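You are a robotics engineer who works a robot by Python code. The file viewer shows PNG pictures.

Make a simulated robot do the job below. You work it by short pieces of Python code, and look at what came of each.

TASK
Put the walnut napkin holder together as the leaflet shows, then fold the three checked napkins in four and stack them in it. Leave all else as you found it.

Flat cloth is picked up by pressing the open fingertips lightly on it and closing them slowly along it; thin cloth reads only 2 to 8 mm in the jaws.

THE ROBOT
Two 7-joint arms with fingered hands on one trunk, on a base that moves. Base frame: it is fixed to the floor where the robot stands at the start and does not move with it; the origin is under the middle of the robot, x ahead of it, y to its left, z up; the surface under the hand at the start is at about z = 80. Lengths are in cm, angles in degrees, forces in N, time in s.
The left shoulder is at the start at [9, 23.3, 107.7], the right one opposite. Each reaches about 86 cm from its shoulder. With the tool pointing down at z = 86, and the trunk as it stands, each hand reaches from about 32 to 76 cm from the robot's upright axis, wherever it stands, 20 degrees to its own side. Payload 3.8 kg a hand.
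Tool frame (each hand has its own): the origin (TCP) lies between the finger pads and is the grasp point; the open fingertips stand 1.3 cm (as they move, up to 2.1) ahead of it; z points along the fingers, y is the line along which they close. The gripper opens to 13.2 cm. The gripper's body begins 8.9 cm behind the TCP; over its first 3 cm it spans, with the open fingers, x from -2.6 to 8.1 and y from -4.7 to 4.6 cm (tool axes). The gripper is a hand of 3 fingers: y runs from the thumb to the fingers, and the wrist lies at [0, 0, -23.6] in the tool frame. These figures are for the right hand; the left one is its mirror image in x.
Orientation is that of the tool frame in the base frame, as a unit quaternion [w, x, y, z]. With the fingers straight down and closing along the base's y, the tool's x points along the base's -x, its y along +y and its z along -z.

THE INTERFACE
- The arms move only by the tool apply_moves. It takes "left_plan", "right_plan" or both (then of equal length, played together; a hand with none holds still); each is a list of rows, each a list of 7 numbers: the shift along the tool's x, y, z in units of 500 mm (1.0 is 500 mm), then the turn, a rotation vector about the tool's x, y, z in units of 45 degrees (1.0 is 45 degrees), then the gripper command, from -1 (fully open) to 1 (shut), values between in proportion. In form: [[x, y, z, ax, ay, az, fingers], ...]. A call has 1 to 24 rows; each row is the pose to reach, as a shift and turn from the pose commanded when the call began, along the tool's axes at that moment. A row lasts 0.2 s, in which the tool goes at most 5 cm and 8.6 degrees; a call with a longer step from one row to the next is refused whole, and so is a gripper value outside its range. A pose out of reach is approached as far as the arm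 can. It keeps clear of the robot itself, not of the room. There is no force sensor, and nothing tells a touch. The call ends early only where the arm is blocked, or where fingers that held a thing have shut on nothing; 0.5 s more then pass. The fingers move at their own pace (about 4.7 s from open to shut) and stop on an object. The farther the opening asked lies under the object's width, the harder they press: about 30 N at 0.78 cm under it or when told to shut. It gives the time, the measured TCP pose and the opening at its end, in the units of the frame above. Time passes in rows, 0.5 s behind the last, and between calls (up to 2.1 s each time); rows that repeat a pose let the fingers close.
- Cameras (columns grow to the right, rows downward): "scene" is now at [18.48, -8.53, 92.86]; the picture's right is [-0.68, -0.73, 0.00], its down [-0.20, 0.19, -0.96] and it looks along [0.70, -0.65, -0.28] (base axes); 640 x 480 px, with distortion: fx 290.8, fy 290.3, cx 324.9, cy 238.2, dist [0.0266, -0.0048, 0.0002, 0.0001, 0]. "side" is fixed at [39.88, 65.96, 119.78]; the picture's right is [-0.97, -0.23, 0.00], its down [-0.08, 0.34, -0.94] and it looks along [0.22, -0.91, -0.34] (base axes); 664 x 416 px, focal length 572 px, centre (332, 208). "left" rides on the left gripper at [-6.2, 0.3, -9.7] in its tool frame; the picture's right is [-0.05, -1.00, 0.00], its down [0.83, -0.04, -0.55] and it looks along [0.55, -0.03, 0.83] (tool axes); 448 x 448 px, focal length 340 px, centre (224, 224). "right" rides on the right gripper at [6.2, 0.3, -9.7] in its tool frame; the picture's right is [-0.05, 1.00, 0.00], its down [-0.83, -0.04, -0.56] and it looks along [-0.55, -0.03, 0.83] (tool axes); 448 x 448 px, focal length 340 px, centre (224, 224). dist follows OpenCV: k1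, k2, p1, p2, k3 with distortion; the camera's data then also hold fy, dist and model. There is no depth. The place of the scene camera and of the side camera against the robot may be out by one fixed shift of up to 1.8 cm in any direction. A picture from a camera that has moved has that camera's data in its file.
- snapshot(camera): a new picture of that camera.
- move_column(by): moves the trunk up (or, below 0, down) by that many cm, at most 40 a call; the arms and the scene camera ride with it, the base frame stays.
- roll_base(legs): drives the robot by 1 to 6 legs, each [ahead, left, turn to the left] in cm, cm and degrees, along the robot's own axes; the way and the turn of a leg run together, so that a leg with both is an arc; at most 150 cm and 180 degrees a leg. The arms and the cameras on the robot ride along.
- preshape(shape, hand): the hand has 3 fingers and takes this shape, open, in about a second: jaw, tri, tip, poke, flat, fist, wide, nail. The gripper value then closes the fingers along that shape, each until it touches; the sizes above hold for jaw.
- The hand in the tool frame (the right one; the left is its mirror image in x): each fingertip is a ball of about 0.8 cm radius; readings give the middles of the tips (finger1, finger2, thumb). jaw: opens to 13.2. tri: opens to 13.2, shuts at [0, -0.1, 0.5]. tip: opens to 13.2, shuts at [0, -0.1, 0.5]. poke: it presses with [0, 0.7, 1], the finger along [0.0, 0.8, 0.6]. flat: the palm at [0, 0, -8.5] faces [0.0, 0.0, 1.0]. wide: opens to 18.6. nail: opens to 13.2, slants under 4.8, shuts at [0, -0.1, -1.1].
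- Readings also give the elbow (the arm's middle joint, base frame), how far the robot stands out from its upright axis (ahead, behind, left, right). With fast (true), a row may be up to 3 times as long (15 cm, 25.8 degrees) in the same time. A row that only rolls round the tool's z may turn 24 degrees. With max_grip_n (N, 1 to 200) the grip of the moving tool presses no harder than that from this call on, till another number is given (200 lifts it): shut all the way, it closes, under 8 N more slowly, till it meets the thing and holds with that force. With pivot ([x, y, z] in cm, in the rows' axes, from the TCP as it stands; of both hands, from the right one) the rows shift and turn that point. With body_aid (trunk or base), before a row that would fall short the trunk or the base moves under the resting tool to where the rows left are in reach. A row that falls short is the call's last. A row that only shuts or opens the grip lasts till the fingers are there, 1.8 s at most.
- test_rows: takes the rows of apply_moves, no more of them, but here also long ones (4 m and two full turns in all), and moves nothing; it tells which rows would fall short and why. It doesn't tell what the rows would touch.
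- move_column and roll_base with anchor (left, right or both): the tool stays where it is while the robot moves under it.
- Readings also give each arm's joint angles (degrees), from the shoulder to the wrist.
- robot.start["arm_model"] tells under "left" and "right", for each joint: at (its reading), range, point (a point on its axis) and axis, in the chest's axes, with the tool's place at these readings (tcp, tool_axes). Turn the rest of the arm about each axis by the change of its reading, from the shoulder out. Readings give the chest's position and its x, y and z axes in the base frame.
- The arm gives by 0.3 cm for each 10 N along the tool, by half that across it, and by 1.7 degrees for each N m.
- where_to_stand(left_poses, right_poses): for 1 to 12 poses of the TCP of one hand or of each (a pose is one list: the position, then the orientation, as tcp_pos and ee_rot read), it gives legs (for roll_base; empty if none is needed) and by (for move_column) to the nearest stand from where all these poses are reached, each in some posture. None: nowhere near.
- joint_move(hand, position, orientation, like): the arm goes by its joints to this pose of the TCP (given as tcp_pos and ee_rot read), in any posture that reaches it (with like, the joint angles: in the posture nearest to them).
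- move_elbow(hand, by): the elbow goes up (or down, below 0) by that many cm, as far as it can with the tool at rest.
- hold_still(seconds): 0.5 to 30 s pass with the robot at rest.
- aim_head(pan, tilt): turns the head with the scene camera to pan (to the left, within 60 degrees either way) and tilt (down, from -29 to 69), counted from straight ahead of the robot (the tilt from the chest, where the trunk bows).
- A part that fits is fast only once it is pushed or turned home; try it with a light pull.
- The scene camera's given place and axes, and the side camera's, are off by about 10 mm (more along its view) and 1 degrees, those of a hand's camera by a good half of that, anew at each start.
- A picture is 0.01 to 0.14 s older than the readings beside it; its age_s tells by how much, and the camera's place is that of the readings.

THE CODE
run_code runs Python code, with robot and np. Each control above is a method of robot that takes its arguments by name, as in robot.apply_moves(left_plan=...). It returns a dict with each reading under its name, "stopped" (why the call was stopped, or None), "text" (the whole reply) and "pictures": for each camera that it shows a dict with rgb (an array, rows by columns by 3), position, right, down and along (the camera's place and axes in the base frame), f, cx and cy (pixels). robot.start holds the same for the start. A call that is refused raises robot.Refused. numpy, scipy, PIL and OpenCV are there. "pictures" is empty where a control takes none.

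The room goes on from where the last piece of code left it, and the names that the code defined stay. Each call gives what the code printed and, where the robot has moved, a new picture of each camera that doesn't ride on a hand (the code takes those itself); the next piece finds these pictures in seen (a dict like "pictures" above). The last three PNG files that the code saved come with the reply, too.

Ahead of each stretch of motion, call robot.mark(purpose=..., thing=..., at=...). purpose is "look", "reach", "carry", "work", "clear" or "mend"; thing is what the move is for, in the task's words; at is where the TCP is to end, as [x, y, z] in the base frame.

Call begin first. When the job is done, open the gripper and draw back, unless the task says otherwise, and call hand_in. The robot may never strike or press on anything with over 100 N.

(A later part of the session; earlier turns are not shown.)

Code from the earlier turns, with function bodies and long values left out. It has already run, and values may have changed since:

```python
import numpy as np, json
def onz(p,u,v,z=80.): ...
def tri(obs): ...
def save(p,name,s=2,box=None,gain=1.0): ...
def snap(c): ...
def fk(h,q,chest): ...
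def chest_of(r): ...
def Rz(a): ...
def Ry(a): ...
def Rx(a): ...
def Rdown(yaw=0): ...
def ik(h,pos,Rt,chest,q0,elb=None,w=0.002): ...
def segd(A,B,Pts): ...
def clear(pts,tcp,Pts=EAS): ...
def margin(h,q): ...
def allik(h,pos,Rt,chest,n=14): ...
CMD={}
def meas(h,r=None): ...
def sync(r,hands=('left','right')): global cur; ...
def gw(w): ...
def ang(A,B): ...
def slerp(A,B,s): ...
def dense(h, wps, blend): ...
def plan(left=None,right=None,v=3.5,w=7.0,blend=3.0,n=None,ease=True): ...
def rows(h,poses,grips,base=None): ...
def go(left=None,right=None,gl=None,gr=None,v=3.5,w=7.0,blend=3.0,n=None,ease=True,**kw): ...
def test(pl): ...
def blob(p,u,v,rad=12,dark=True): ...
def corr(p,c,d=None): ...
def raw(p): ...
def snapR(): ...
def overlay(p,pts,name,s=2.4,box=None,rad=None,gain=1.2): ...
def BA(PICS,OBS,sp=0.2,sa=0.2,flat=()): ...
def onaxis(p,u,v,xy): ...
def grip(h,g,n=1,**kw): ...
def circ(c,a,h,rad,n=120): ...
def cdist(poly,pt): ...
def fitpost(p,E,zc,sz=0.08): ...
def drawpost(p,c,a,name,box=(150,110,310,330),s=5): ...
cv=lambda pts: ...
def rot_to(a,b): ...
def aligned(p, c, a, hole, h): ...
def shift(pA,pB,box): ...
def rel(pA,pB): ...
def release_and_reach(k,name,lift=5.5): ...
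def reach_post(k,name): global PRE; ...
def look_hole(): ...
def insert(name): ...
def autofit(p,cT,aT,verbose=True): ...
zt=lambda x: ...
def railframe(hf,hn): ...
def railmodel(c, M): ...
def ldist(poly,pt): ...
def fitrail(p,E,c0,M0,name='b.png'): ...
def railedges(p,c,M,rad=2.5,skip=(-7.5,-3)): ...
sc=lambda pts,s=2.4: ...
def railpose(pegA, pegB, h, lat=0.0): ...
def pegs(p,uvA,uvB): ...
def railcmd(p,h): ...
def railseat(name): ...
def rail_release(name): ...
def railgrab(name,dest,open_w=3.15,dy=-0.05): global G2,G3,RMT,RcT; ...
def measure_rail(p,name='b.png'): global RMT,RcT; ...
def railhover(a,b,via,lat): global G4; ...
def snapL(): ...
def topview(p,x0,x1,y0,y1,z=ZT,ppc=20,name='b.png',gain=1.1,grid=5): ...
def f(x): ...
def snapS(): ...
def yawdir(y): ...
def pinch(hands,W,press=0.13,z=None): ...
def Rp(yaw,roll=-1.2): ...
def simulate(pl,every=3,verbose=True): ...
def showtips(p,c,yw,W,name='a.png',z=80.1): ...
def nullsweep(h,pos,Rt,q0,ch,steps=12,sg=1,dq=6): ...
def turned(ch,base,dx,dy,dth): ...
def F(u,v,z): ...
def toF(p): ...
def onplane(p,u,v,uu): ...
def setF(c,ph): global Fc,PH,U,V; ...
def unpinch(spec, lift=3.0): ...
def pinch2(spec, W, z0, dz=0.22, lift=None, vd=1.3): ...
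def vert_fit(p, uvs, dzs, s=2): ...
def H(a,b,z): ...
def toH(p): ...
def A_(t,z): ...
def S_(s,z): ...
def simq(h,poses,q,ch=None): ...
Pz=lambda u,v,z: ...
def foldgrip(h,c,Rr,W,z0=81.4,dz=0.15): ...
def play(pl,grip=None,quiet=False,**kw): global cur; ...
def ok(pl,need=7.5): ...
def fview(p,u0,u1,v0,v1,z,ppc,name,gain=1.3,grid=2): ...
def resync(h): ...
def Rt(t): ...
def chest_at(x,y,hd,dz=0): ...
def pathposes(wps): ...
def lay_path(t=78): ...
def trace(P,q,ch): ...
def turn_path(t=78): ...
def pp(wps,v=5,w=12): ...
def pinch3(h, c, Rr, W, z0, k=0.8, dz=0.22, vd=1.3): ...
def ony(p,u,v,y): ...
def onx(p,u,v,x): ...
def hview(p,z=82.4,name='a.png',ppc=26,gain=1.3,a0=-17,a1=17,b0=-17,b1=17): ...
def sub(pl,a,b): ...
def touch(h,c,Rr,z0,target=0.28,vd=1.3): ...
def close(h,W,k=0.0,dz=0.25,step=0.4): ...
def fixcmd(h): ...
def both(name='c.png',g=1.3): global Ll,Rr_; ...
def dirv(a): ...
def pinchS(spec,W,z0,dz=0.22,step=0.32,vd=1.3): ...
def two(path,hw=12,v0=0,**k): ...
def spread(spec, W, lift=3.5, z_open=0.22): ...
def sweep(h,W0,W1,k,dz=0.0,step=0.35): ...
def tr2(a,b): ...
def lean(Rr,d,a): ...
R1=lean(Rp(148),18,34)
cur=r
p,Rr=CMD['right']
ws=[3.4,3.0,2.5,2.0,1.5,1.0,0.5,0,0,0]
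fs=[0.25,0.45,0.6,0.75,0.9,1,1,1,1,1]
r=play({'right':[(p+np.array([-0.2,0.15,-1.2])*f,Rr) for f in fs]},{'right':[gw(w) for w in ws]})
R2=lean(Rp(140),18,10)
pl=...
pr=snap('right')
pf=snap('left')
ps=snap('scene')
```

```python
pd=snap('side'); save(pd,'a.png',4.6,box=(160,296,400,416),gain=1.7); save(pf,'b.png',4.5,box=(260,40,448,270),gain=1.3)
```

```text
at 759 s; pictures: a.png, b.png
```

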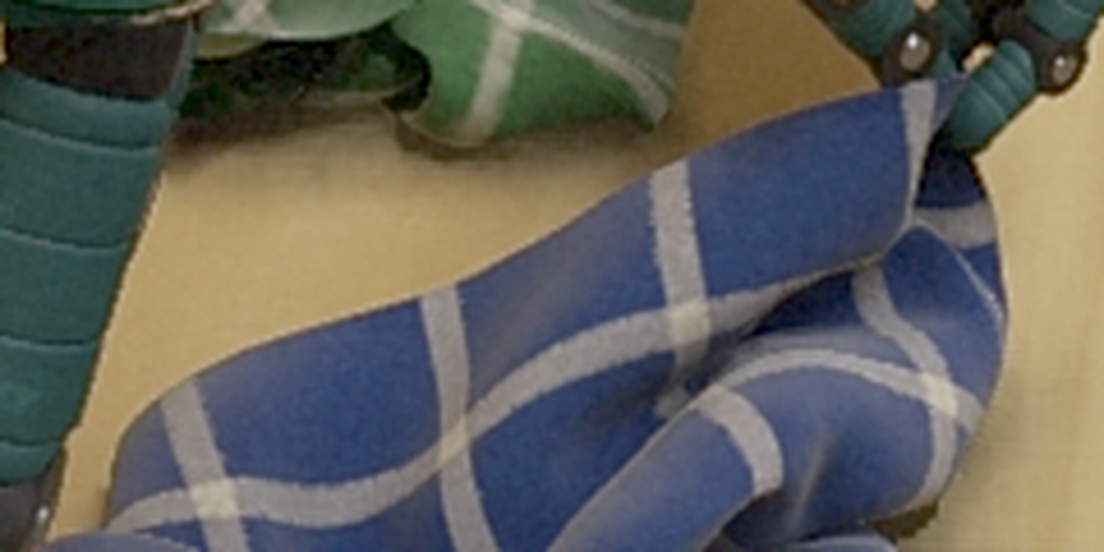

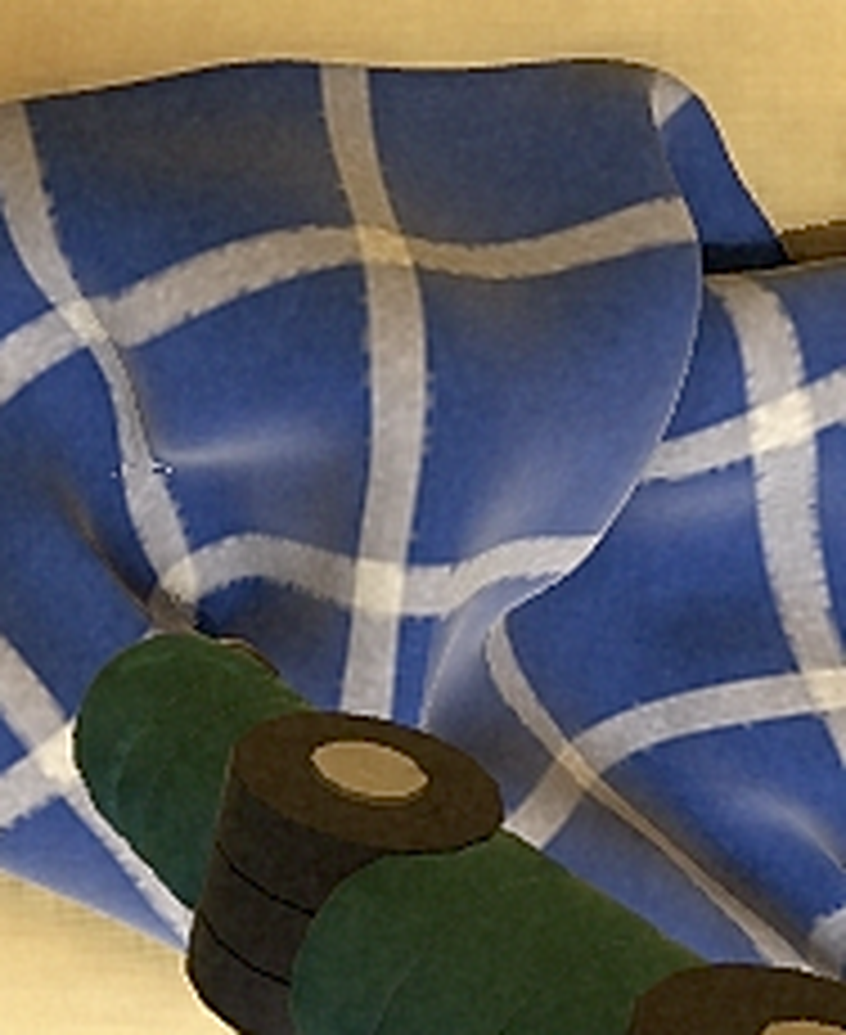

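```python
robot.mark(purpose='work',thing='blue checked napkin: spread it out',at=[33,26,91])
pl=plan(right=[(np.array([44,18,89.5]),Rp(125)),(np.array([37.5,24,91]),Rp(108)),(np.array([33,26.5,91]),Rp(100))],v=2.0)
if ok(pl): play(pl)
pr=snap('right'); pf=snap('left'); ps=snap('scene'); save(pr,'a.png',2,gain=1.5); save(pf,'b.png',2,gain=1.3); save(ps,'c.png',3,box=(240,110,600,350),gain=1.5)
```

```text
right end q [ 113.   30. -107.  101.  -73.   57.   88.] elbow [ 34.   1. 130.] wrist [ 33.  27. 115.] min clear [17.2 12.  10.8] margin 37 ik err 0.01
t=762.5 right at [33.02 26.41 91.14] err [ 0.02 -0.09  0.14] ang 0.33 w 0.25 q [113.8, 29.4, -107.4, 101.4, -72.3, 57.1, 87.5] elb [34.21, 1.1, 130.41]
at 763 s; pictures: scene, side, a.png, b.png, c.png
```

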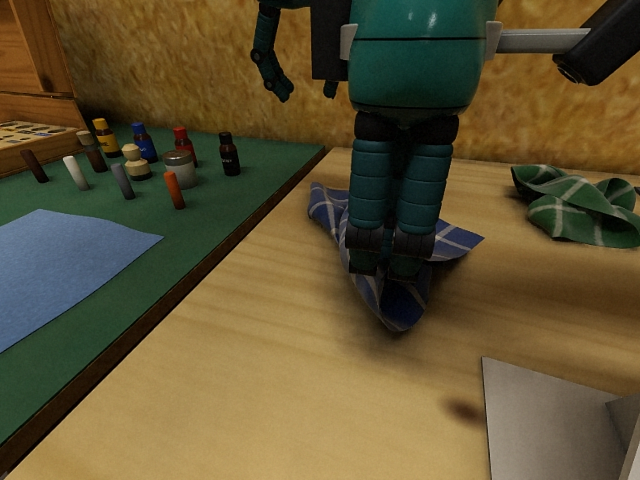

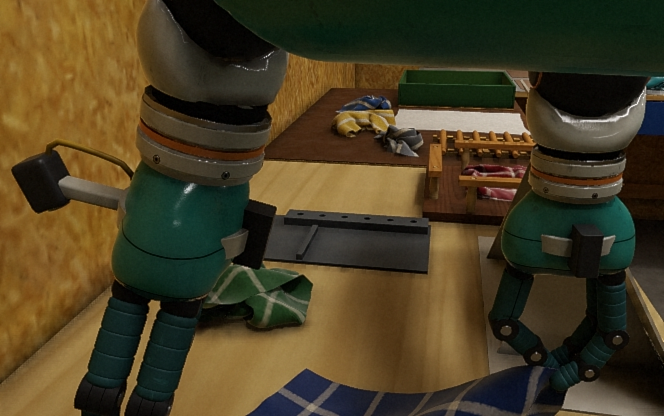

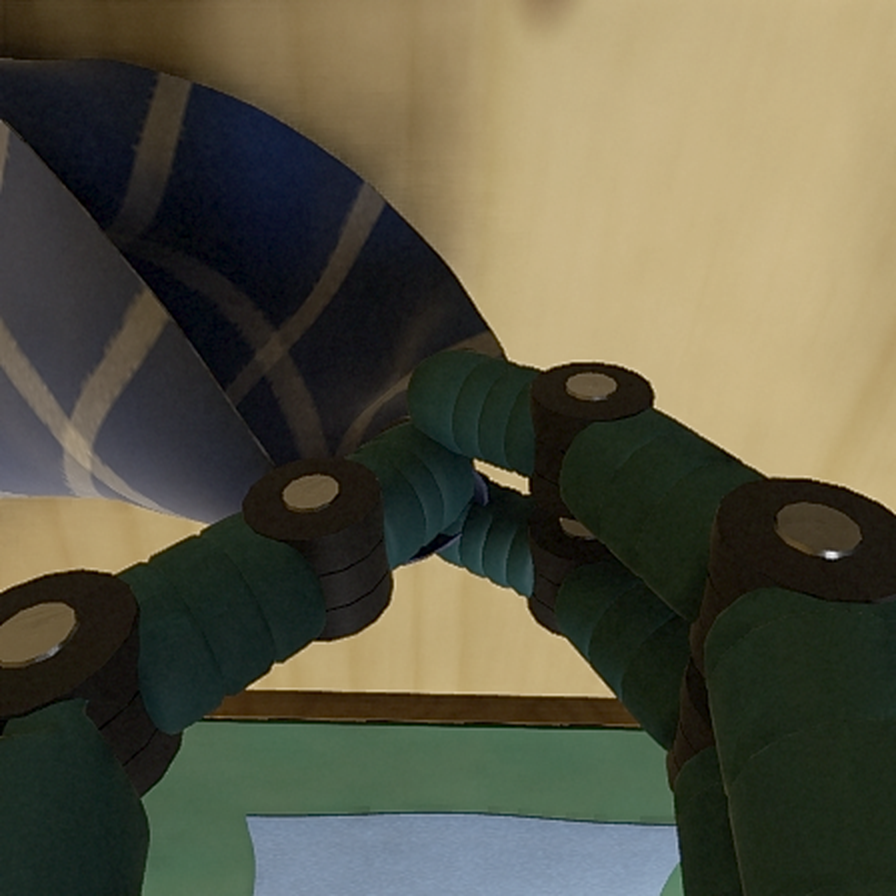

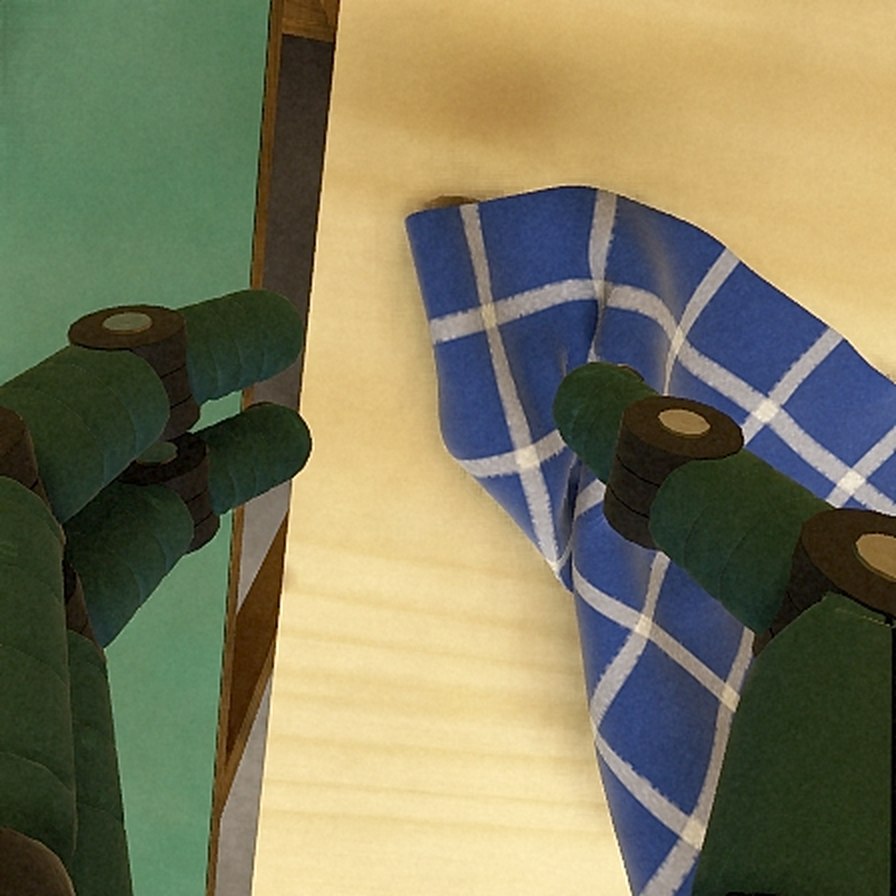

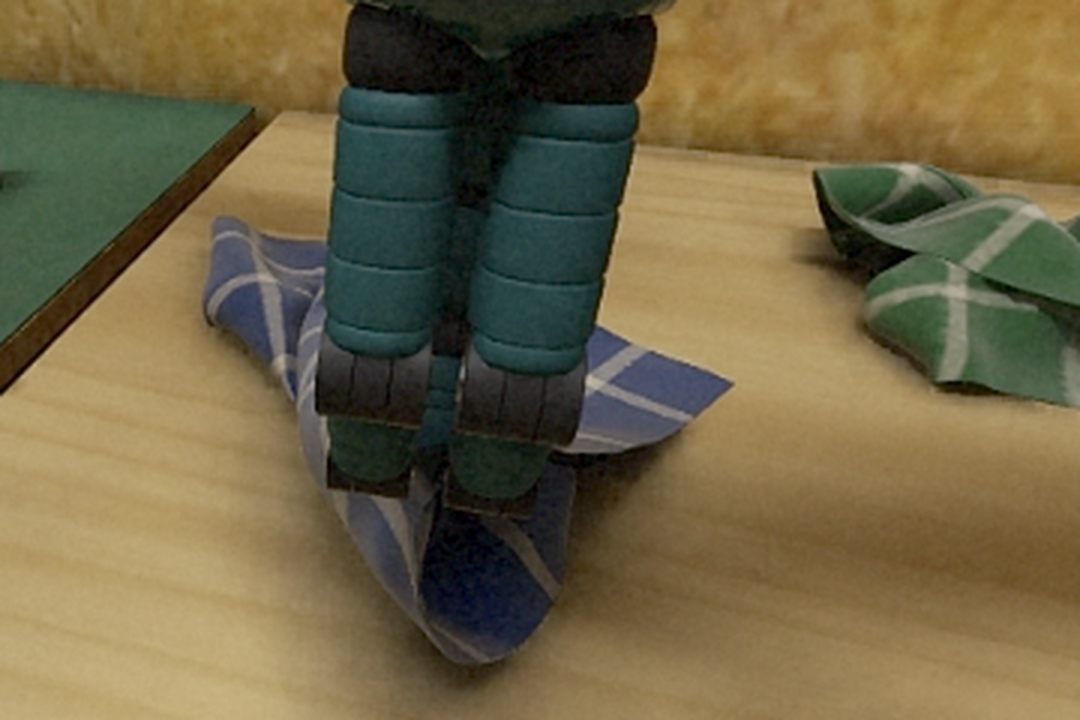

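```python
pd=snap('side')
print('A',tri([(ps,484.3,237.7),(pd,307,369)]),onz(ps,484.3,237.7,80.4),onz(pd,307,369,80.4))
for px in [(408,215),(470,205),(605,190),(733,253),(838,333),(896,381),(488,317),(433,332),(440,435)]: print(px,onz(pf,px[0]/2,px[1]/2,80.6).round(1))
topview(pf,35,72,18,52,80.6,24,'a.png',1.2,2)
```

```text
A (array([54.41, 16.45, 82.26]), [0.2, 0.2]) [57.12 16.   80.4 ] [55.27 13.68 80.4 ]
(408, 215) [60.6 44.7 80.6]
(470, 205) [61.4 42.5 80.6]
(605, 190) [63.1 37.6 80.6]
(733, 253) [62.  31.9 80.6]
(838, 333) [60.  26.5 80.6]
(896, 381) [58.6 23.3 80.6]
(488, 317) [57.5 40.8 80.6]
(433, 332) [56.4 42.8 80.6]
(440, 435) [52.2 41.6 80.6]
at 763 s; pictures: a.png
```

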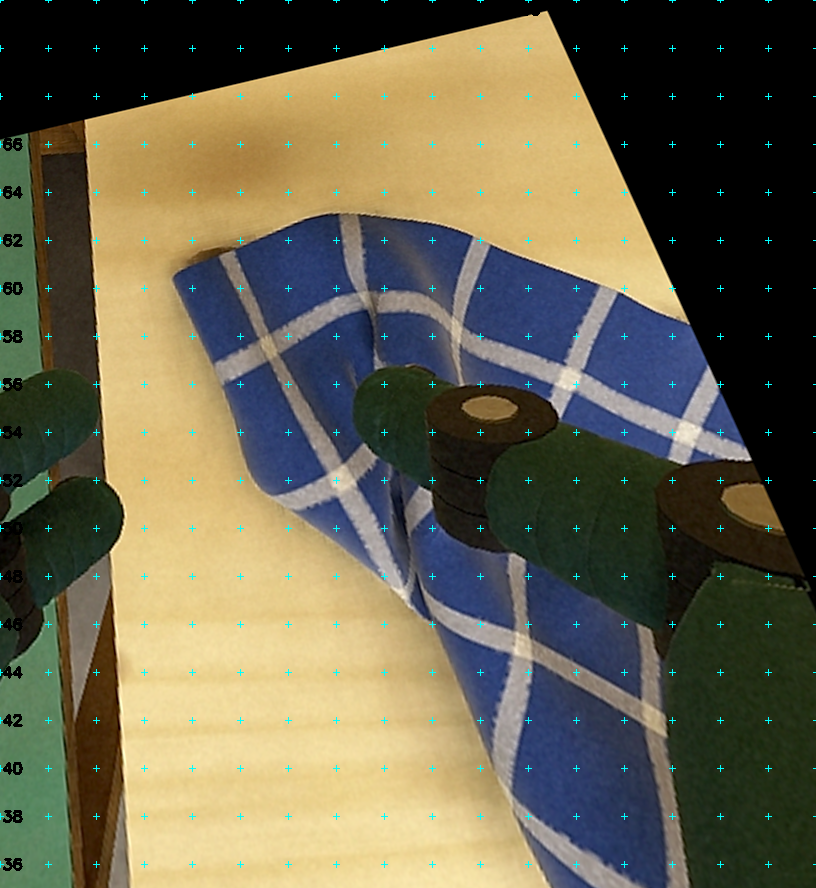

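```python
robot.mark(purpose='clear',thing='blue checked napkin: set its near corner down',at=[33,27,85.5])
pl=plan(right=[(np.array([32.8,27,85.5]),Rp(100))],v=2.2); n_=len(pl['right']); pl['right']+=[pl['right'][-1]]*3
pl2=dict(right=[(np.array([33.5,27,89]),Rp(100)),(np.array([44,24,90.5]),Rp(106)),(np.array([54.1,20.9,87]),Rp(112))])
if ok(pl):
    play(pl,{'right':[1]*(n_-1)+[gw(1.5),gw(2.5),gw(3.3),gw(4.2)]})
    robot.mark(purpose='reach',thing='blue checked napkin: far right corner',at=[54.1,20.9,81.2])
    pl=plan(**pl2,v=3.5)
    if ok(pl): play(pl,{'right':gw(4.2)})
pr=snap('right'); pf=snap('left'); showtips(pr,np.array([54.1,20.9,0]),112,4.2,'a.png',80.3); topview(pr,44,64,10,30,80.4,40,'b.png',1.4,2); save(pf,'c.png',2,gain=1.3)
```

```text
right end q [ 109.   25. -111.   98.  -77.   53.   89.] elbow [ 35.   3. 127.] wrist [ 33.  27. 109.] min clear [18.2  8.5 11.3] margin 36 ik err 0.0
t=765.7 right at [32.82 26.89 85.64] err [ 0.02 -0.11  0.14] ang 0.31 w 4.1 q [108.9, 24.7, -110.6, 98.1, -77.2, 53.1, 89.6] elb [34.68, 2.79, 126.79]
right end q [  97.   27. -104.   54.  -67.   69.   32.] elbow [ 36.   0. 121.] wrist [ 55.  21. 111.] min clear [13.3  9.7 11.8] margin 38 ik err 0.0
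t=768.0 right at [54.02 20.85 87.22] err [-0.08 -0.05  0.22] ang 0.3 w 4.1 q [97.5, 27.5, -104.0, 55.1, -67.3, 68.7, 32.0] elb [36.0, -0.2, 121.01]
at 768 s; pictures: scene, side, a.png, b.png, c.png
```

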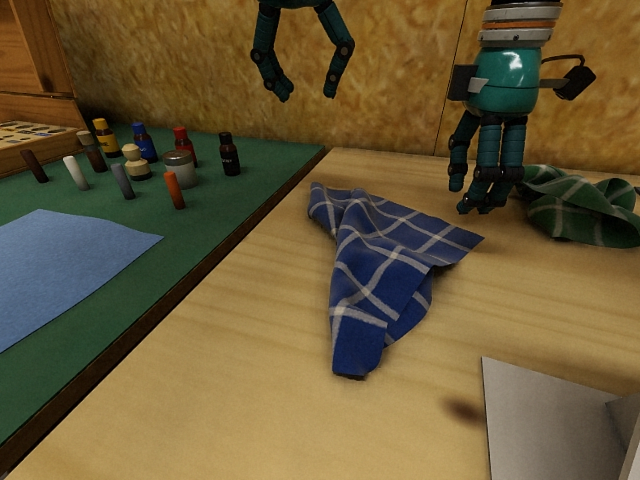

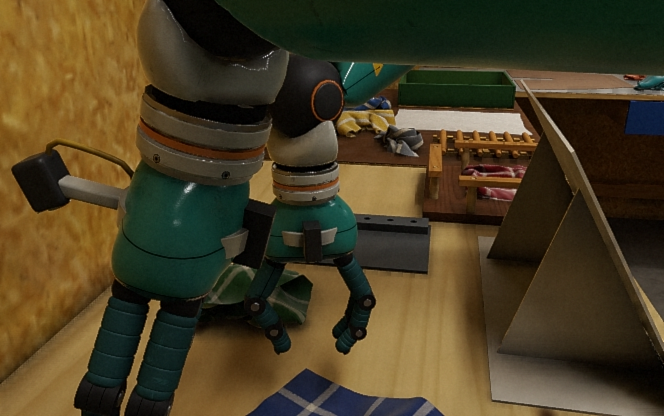

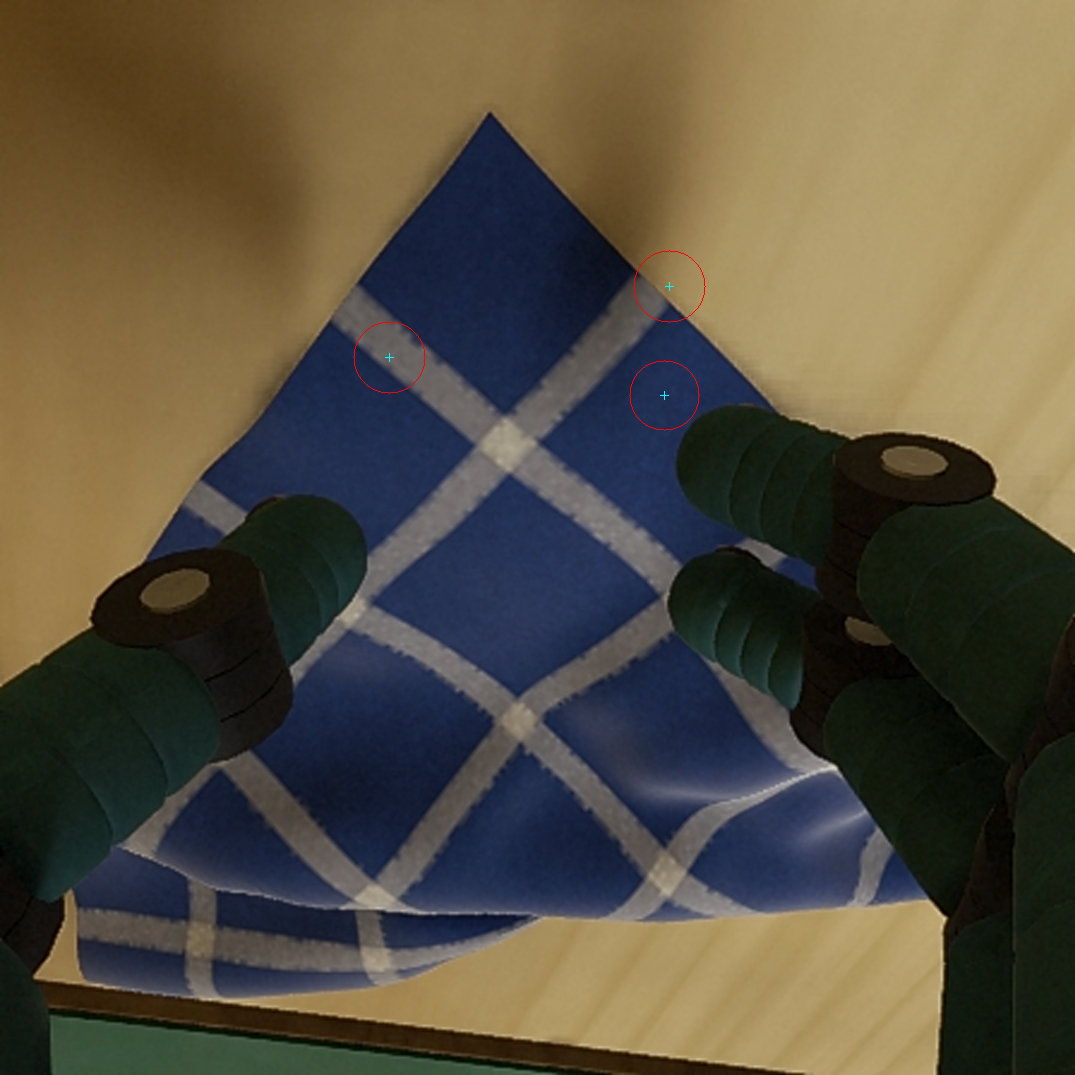

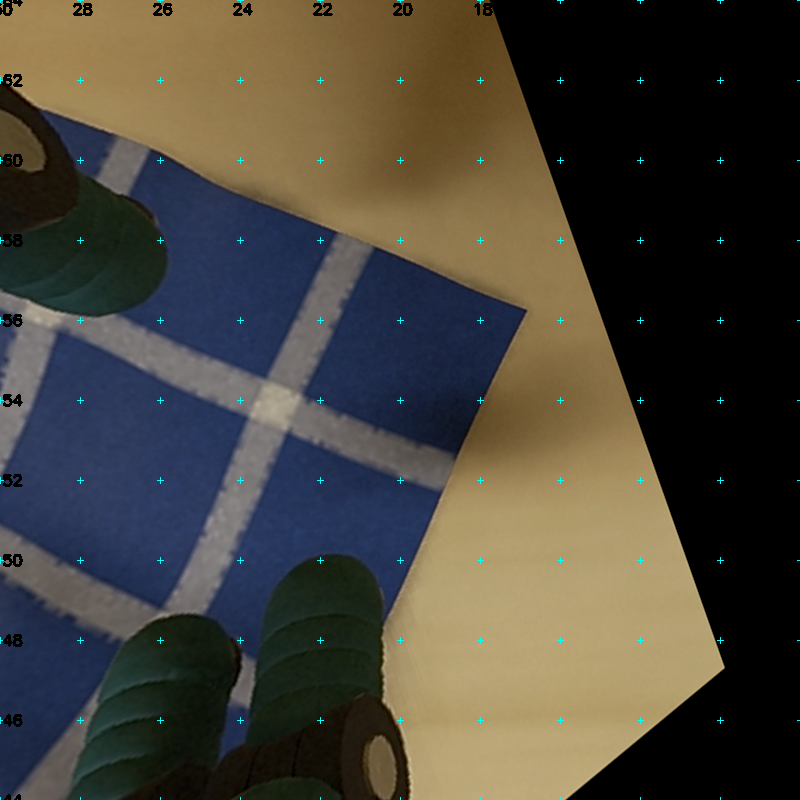

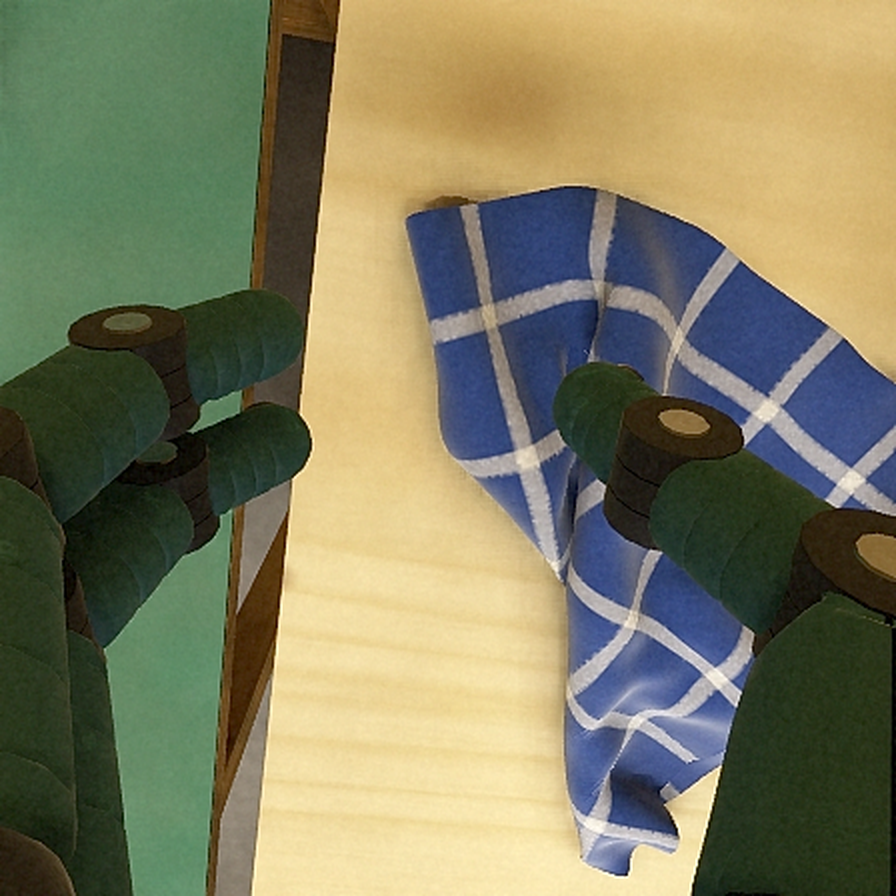

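```python
robot.mark(purpose='reach',thing='blue checked napkin: far right corner',at=[54.7,21.0,81.1])
RA=Rp(111); cA=np.array([54.75,21.0,0])
pl=plan(right=[(np.r_[cA[:2],83.5],RA),(np.r_[cA[:2],81.0],RA)])
if ok(pl):
    pinchS({'right':(cA,RA)},4.2,{'right':81.05},vd=1.6)
pr=snap('right'); save(pr,'a.png',2,gain=1.6)
```

```text
right end q [  91.   21. -105.   44.  -68.   66.   28.] elbow [ 35.   2. 116.] wrist [ 55.  21. 105.] min clear [ 9.1  9.6 24.5] margin 42 ik err 0.0
t=773.6 right at [54.79 20.93 81.31] err [ 0.04 -0.07  0.48] ang 0.27 w 0.88 q [91.1, 21.5, -104.3, 44.6, -68.3, 66.2, 28.4] elb [35.38, 1.79, 116.3]
right [[1.23, 0.7, 0.36], [-1.24, 0.86, 0.27], [0.03, -0.73, 0.18]]
at 774 s; pictures: scene, side, a.png
```

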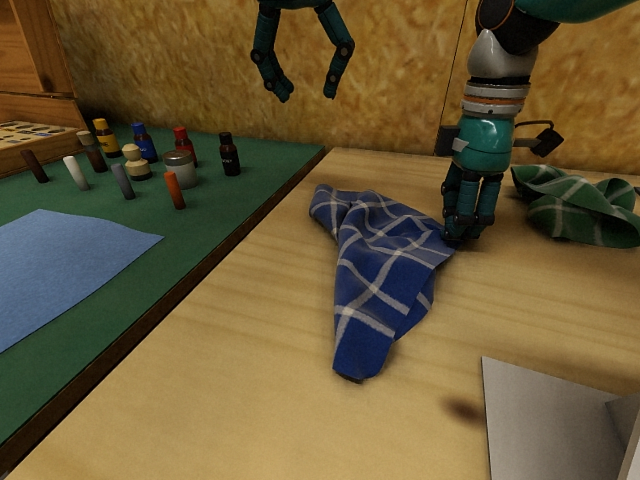

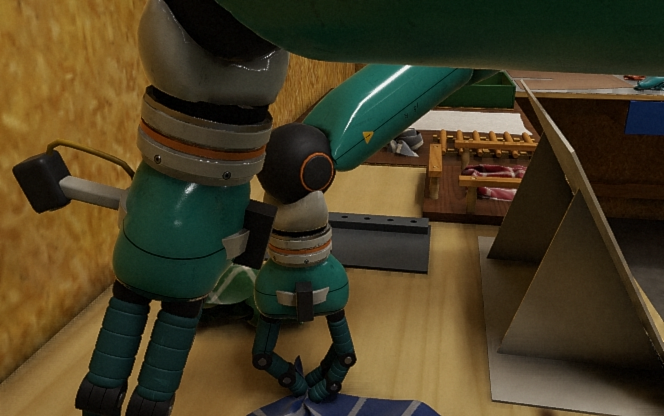

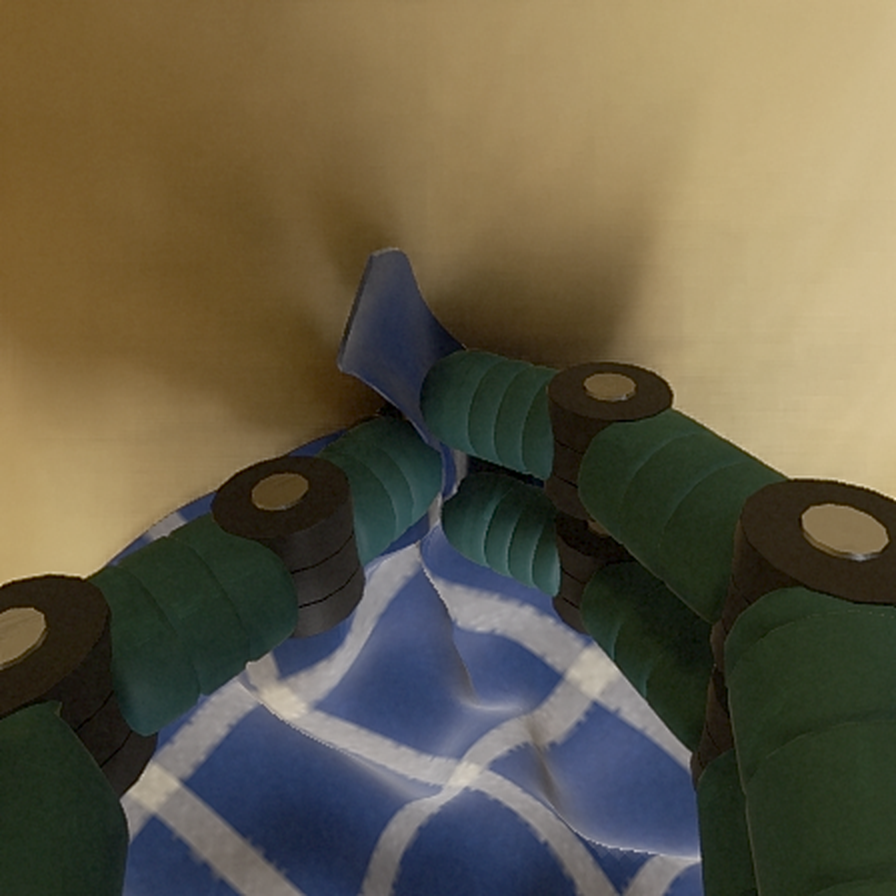

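```python
robot.mark(purpose='work',thing='blue checked napkin: straighten its far edge',at=[48.5,8,86])
pl=plan(right=[(np.array([54.3,19.5,84]),RA),(np.array([48.5,8,86]),Rp(118))],v=2.0)
if ok(pl): play(pl)
pf=snap('left'); ps=snap('scene'); save(pf,'a.png',2,gain=1.3); save(ps,'c.png',3,box=(280,130,640,370),gain=1.5)
```

```text
right end q [  98.   52. -110.   90.  -76.   59.   35.] elbow [ 35. -13. 125.] wrist [ 49.   8. 110.] min clear [ 9.8 10.3 17.9] margin 37 ik err 0.01
t=776.0 right at [48.51  7.92 86.19] err [ 0.01 -0.08  0.19] ang 0.31 w 0.85 q [99.1, 52.1, -110.7, 90.2, -75.5, 58.2, 35.8] elb [35.09, -13.39, 125.29]
at 776 s; pictures: scene, side, a.png, c.png
```

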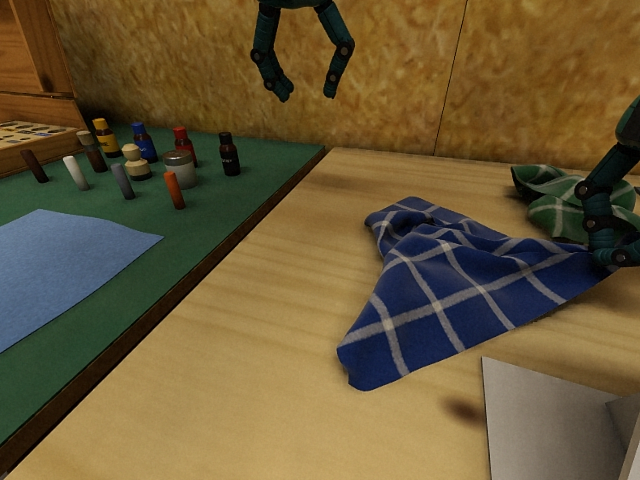

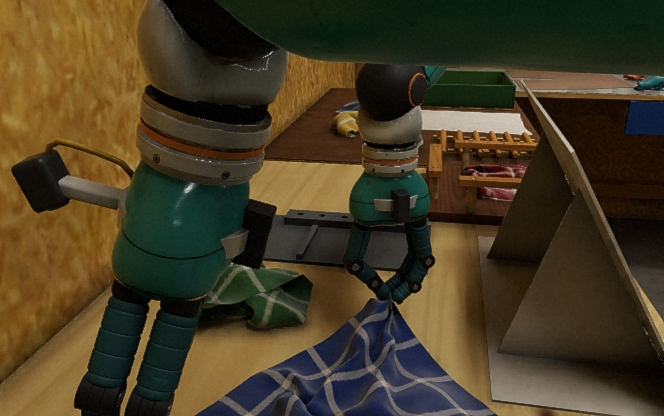

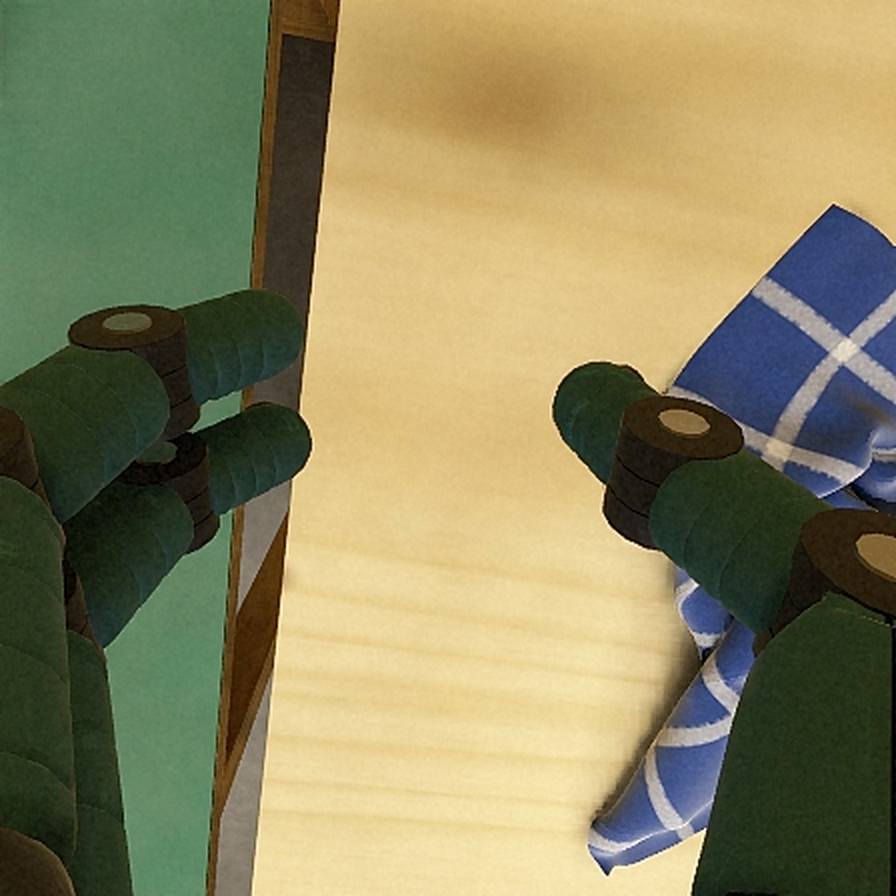

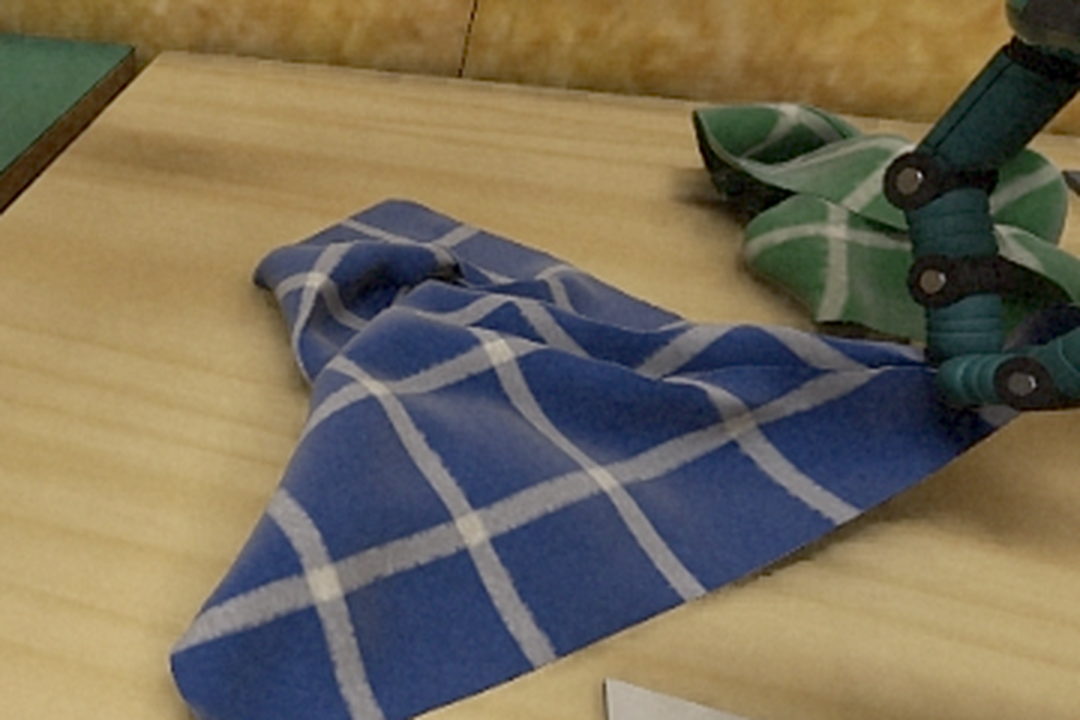

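```python
tipB=onz(pf,834/2,205/2,80.4); crB=onz(pf,847/2,350/2,80.4); print(tipB,crB)
bis=(crB-tipB)/np.linalg.norm(crB-tipB); print(np.degrees(np.arctan2(bis[1],bis[0])))
for x,y in [(59,30),(57,30),(55,30),(53,30),(55,25),(53,25),(51,22)]:
    pl=plan(left=[(np.array([x,y,87.]),Rp(10)),(np.array([x,y,81.]),Rp(10))]); print(x,y,end=' '); simulate(pl)
```

```text
[64.62 28.54 80.4 ] [59.39 25.73 80.4 ]
-151.82431239579464
59 30 left end q [ 87.   8. -84.  28. -90.  67. -55.] elbow [ 25.  40. 113.] wrist [ 53.  31. 105.] min clear [25.8 21.7 27. ] margin 26 ik err 4.35
57 30 left end q [ 88.   8. -89.  29. -85.  68. -54.] elbow [ 25.  40. 113.] wrist [ 53.  30. 105.] min clear [23.6 21.1 26.3] margin 9 ik err 3.05
55 30 left end q [ 88.   1. -89.  15. -82.  72. -61.] elbow [ 25.  36. 112.] wrist [ 53.  30. 105.] min clear [21.9 18.8 26.6] margin 9 ik err 1.3
53 30 left end q [ 87.  -2. -79.  11. -91.  76. -63.] elbow [ 25.  35. 112.] wrist [ 53.  30. 105.] min clear [20.7 17.9 26.2] margin 9 ik err 0.02
55 25 left end q [ 89.  -2. -90.  17. -81.  71. -57.] elbow [ 25.  35. 113.] wrist [ 52.  26. 105.] min clear [20.6 16.4 23.9] margin 15 ik err 2.1
53 25 left end q [ 89.  -2. -89.  19. -83.  73. -55.] elbow [ 25.  34. 112.] wrist [ 52.  25. 105.] min clear [19.  15.  23.1] margin 9 ik err 0.82
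51 22 left end q [ 89.  -9. -80.  11. -91.  76. -55.] elbow [ 24.  31. 112.] wrist [ 51.  22. 105.] min clear [17.4 12.1 21. ] margin 9 ik err 0.06
at 776 s; pictures: none, as the robot has not moved
```

```python
print([onz(ps,*px,80.5).round(1) for px in [(337,350),(352,386),(365,390),(405,374),(462,349),(388,324)]])
robot.mark(purpose='reach',thing='blue checked napkin: near left corner',at=[39,25.5,81.2])
pl=plan(right=[(np.array([51.3,4.2,86.5]),Rp(92))],left=[(np.array([47,35,95.]),lean(Rp(0),0,6)),(np.array([38,26.5,89]),Rp(-9))],v=3.0)
if ok(pl): play(pl,{'left':gw(4.2)})
pf=snap('left'); ps=snap('scene'); save(pf,'a.png',2,gain=1.4); topview(pf,26,48,14,38,80.4,36,'b.png',1.3,2); save(ps,'c.png',3,box=(280,180,640,420),gain=1.5)
```

```text
[array([32.7, 28.7, 80.5]), array([30.1, 26.5, 80.5]), array([30.2, 25.4, 80.5]), array([32.8, 22.7, 80.5]), array([37.2, 18.3, 80.5]), array([37.3, 25.1, 80.5])]
left end q [ 89.  31. -81.  93. -94.  81. -31.] elbow [ 24.  52. 118.] wrist [ 38.  26. 113.] min clear [38.  13.6 12.7] margin 33 ik err 0.01
right end q [  99.   55. -112.   85.  -71.   58.   52.] elbow [ 35. -15. 125.] wrist [ 52.   4. 110.] min clear [16.9 14.8 18.1] margin 35 ik err 0.0
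t=779.8 left at [38.05 26.46 89.02] err [ 0.05 -0.04  0.02] ang 0.35 w 4.08 q [89.7, 30.6, -82.3, 92.9, -93.9, 80.7, -31.3] elb [24.11, 51.9, 118.09]
t=779.8 right at [51.28  4.12 86.7 ] err [-0.02 -0.08  0.2 ] ang 0.13 w 0.8 q [98.4, 55.3, -111.6, 85.4, -71.8, 58.7, 52.1] elb [34.61, -15.2, 125.41]
at 780 s; pictures: scene, side, a.png, b.png, c.png
```

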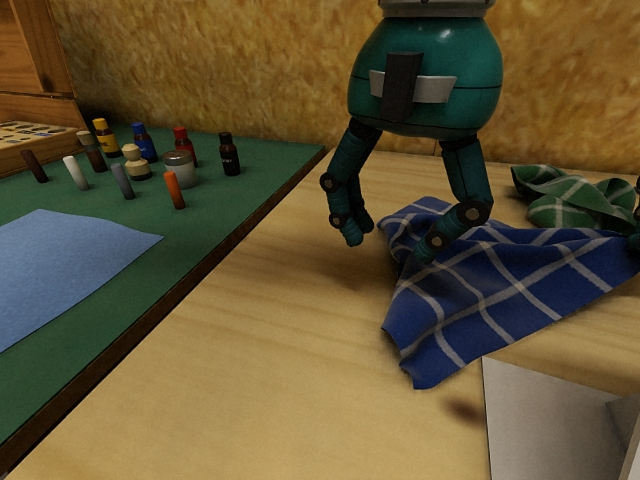

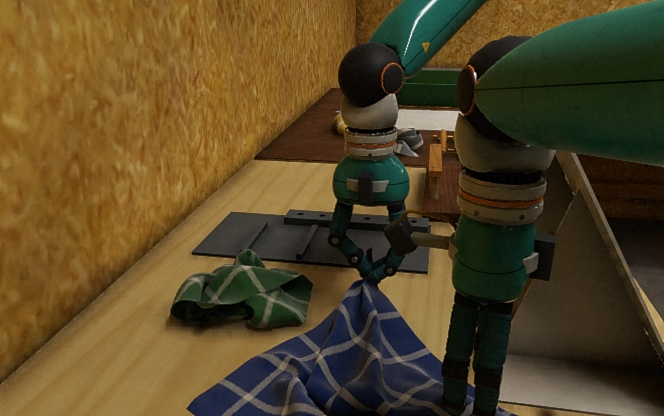

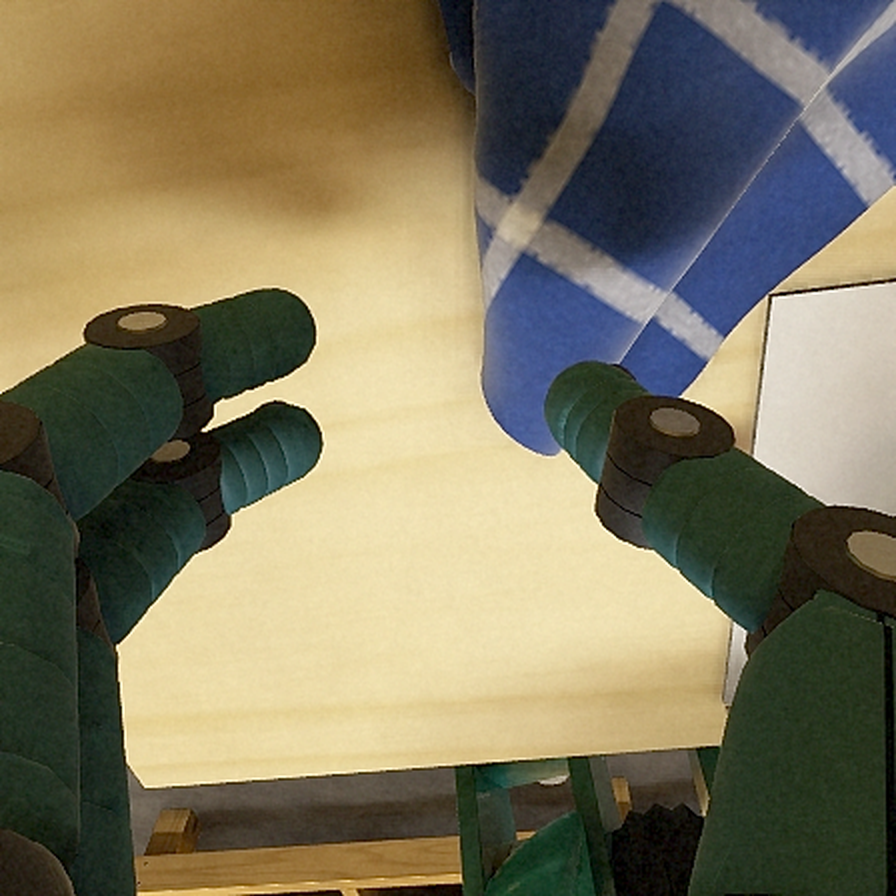

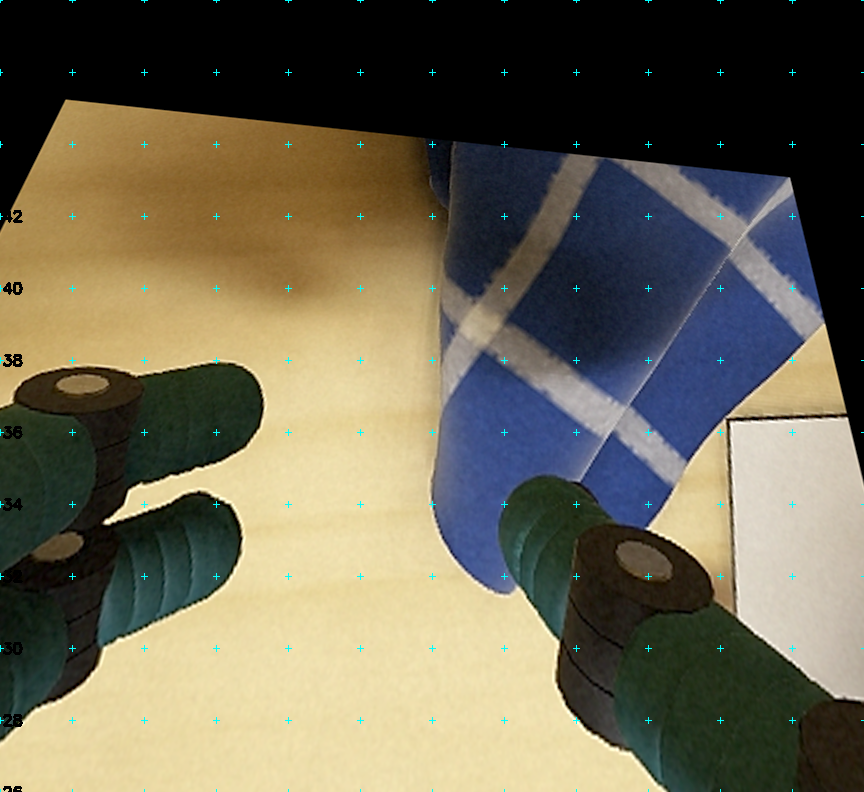

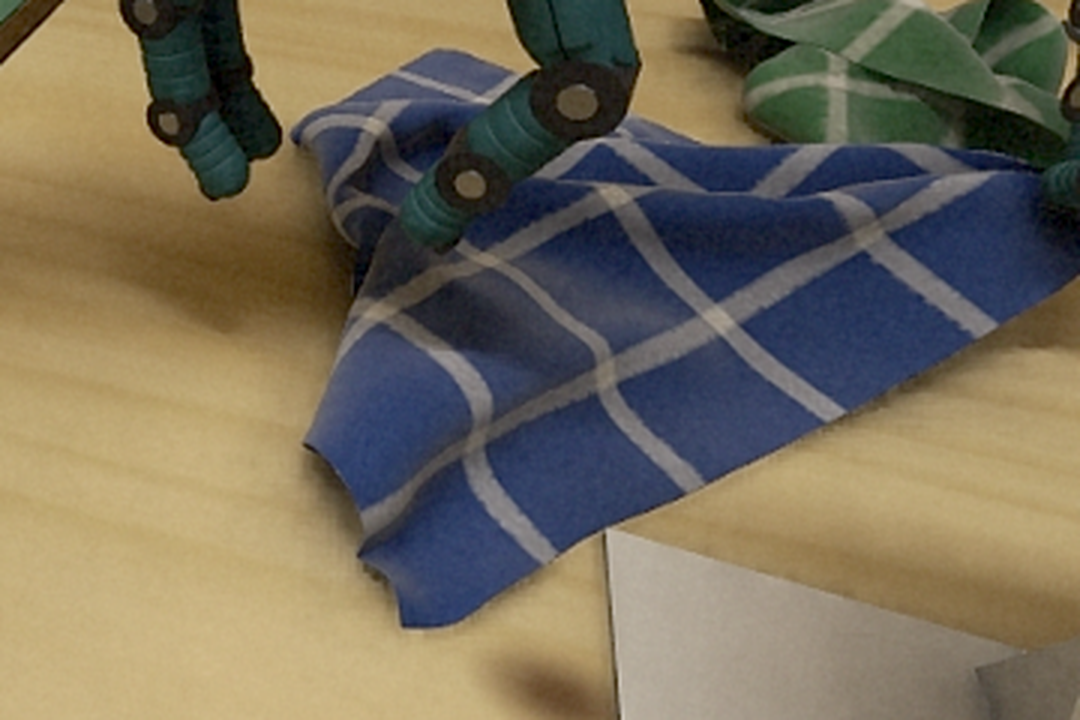

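```python
a1=onz(ps,280+548/3,180+560/3,80.4); a2=onz(pf,712/2,348/2,80.4); t1=onz(ps,280+403/3,180+628/3,80.4); print(a1,a2,t1,t1+a2-a1)
tipD=t1+a2-a1; cD=tipD+4.3*np.array([np.cos(np.radians(10)),np.sin(np.radians(10)),0]); print(cD)
RDl=Rp(4)
robot.mark(purpose='reach',thing='blue checked napkin: near left corner',at=[cD[0],cD[1],81.2])
pl=plan(left=[(np.r_[cD[:2],84.0],RDl)],right=[(np.array([49.3,6.0,85.5]),Rp(88))],v=2.2)
pl_t=plan(left=[(np.r_[cD[:2],84.0],RDl),(np.r_[cD[:2],80.9],RDl)]); 
if ok(pl_t,7.0) and ok(pl,7.0): play(pl)
pf=snap('left'); showtips(pf,cD,4,4.2,'a.png',80.3)
```

```text
[35.5  18.18 80.4 ] [34.85 19.21 80.4 ] [31.89 21.73 80.4 ] [31.24 22.75 80.4 ]
[35.47 23.5  80.4 ]
left end q [  83.   24.  -87.   91. -101.   75.  -13.] elbow [ 24.  49. 113.] wrist [ 36.  23. 105.] min clear [34.8  8.9  8.9] margin 35 ik err 0.01
left end q [ 86.  25. -85.  93. -99.  78. -13.] elbow [ 24.  50. 115.] wrist [ 36.  23. 108.] min clear [35.5  8.7  8.7] margin 35 ik err 0.01
right end q [  99.   54. -113.   89.  -74.   56.   61.] elbow [ 35. -14. 125.] wrist [ 50.   6. 109.] min clear [17.  14.8 18.7] margin 34 ik err 0.01
t=781.8 left at [35.43 23.45 84.09] err [-0.04 -0.05  0.09] ang 0.31 w 4.08 q [85.9, 25.2, -85.2, 93.2, -99.1, 78.3, -12.4] elb [24.38, 49.69, 114.9]
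t=781.8 right at [49.26  5.88 85.71] err [-0.04 -0.12  0.21] ang 0.32 w 0.8 q [99.8, 53.7, -114.1, 89.4, -73.0, 55.6, 61.3] elb [34.79, -14.19, 125.68]
at 782 s; pictures: scene, side, a.png
```

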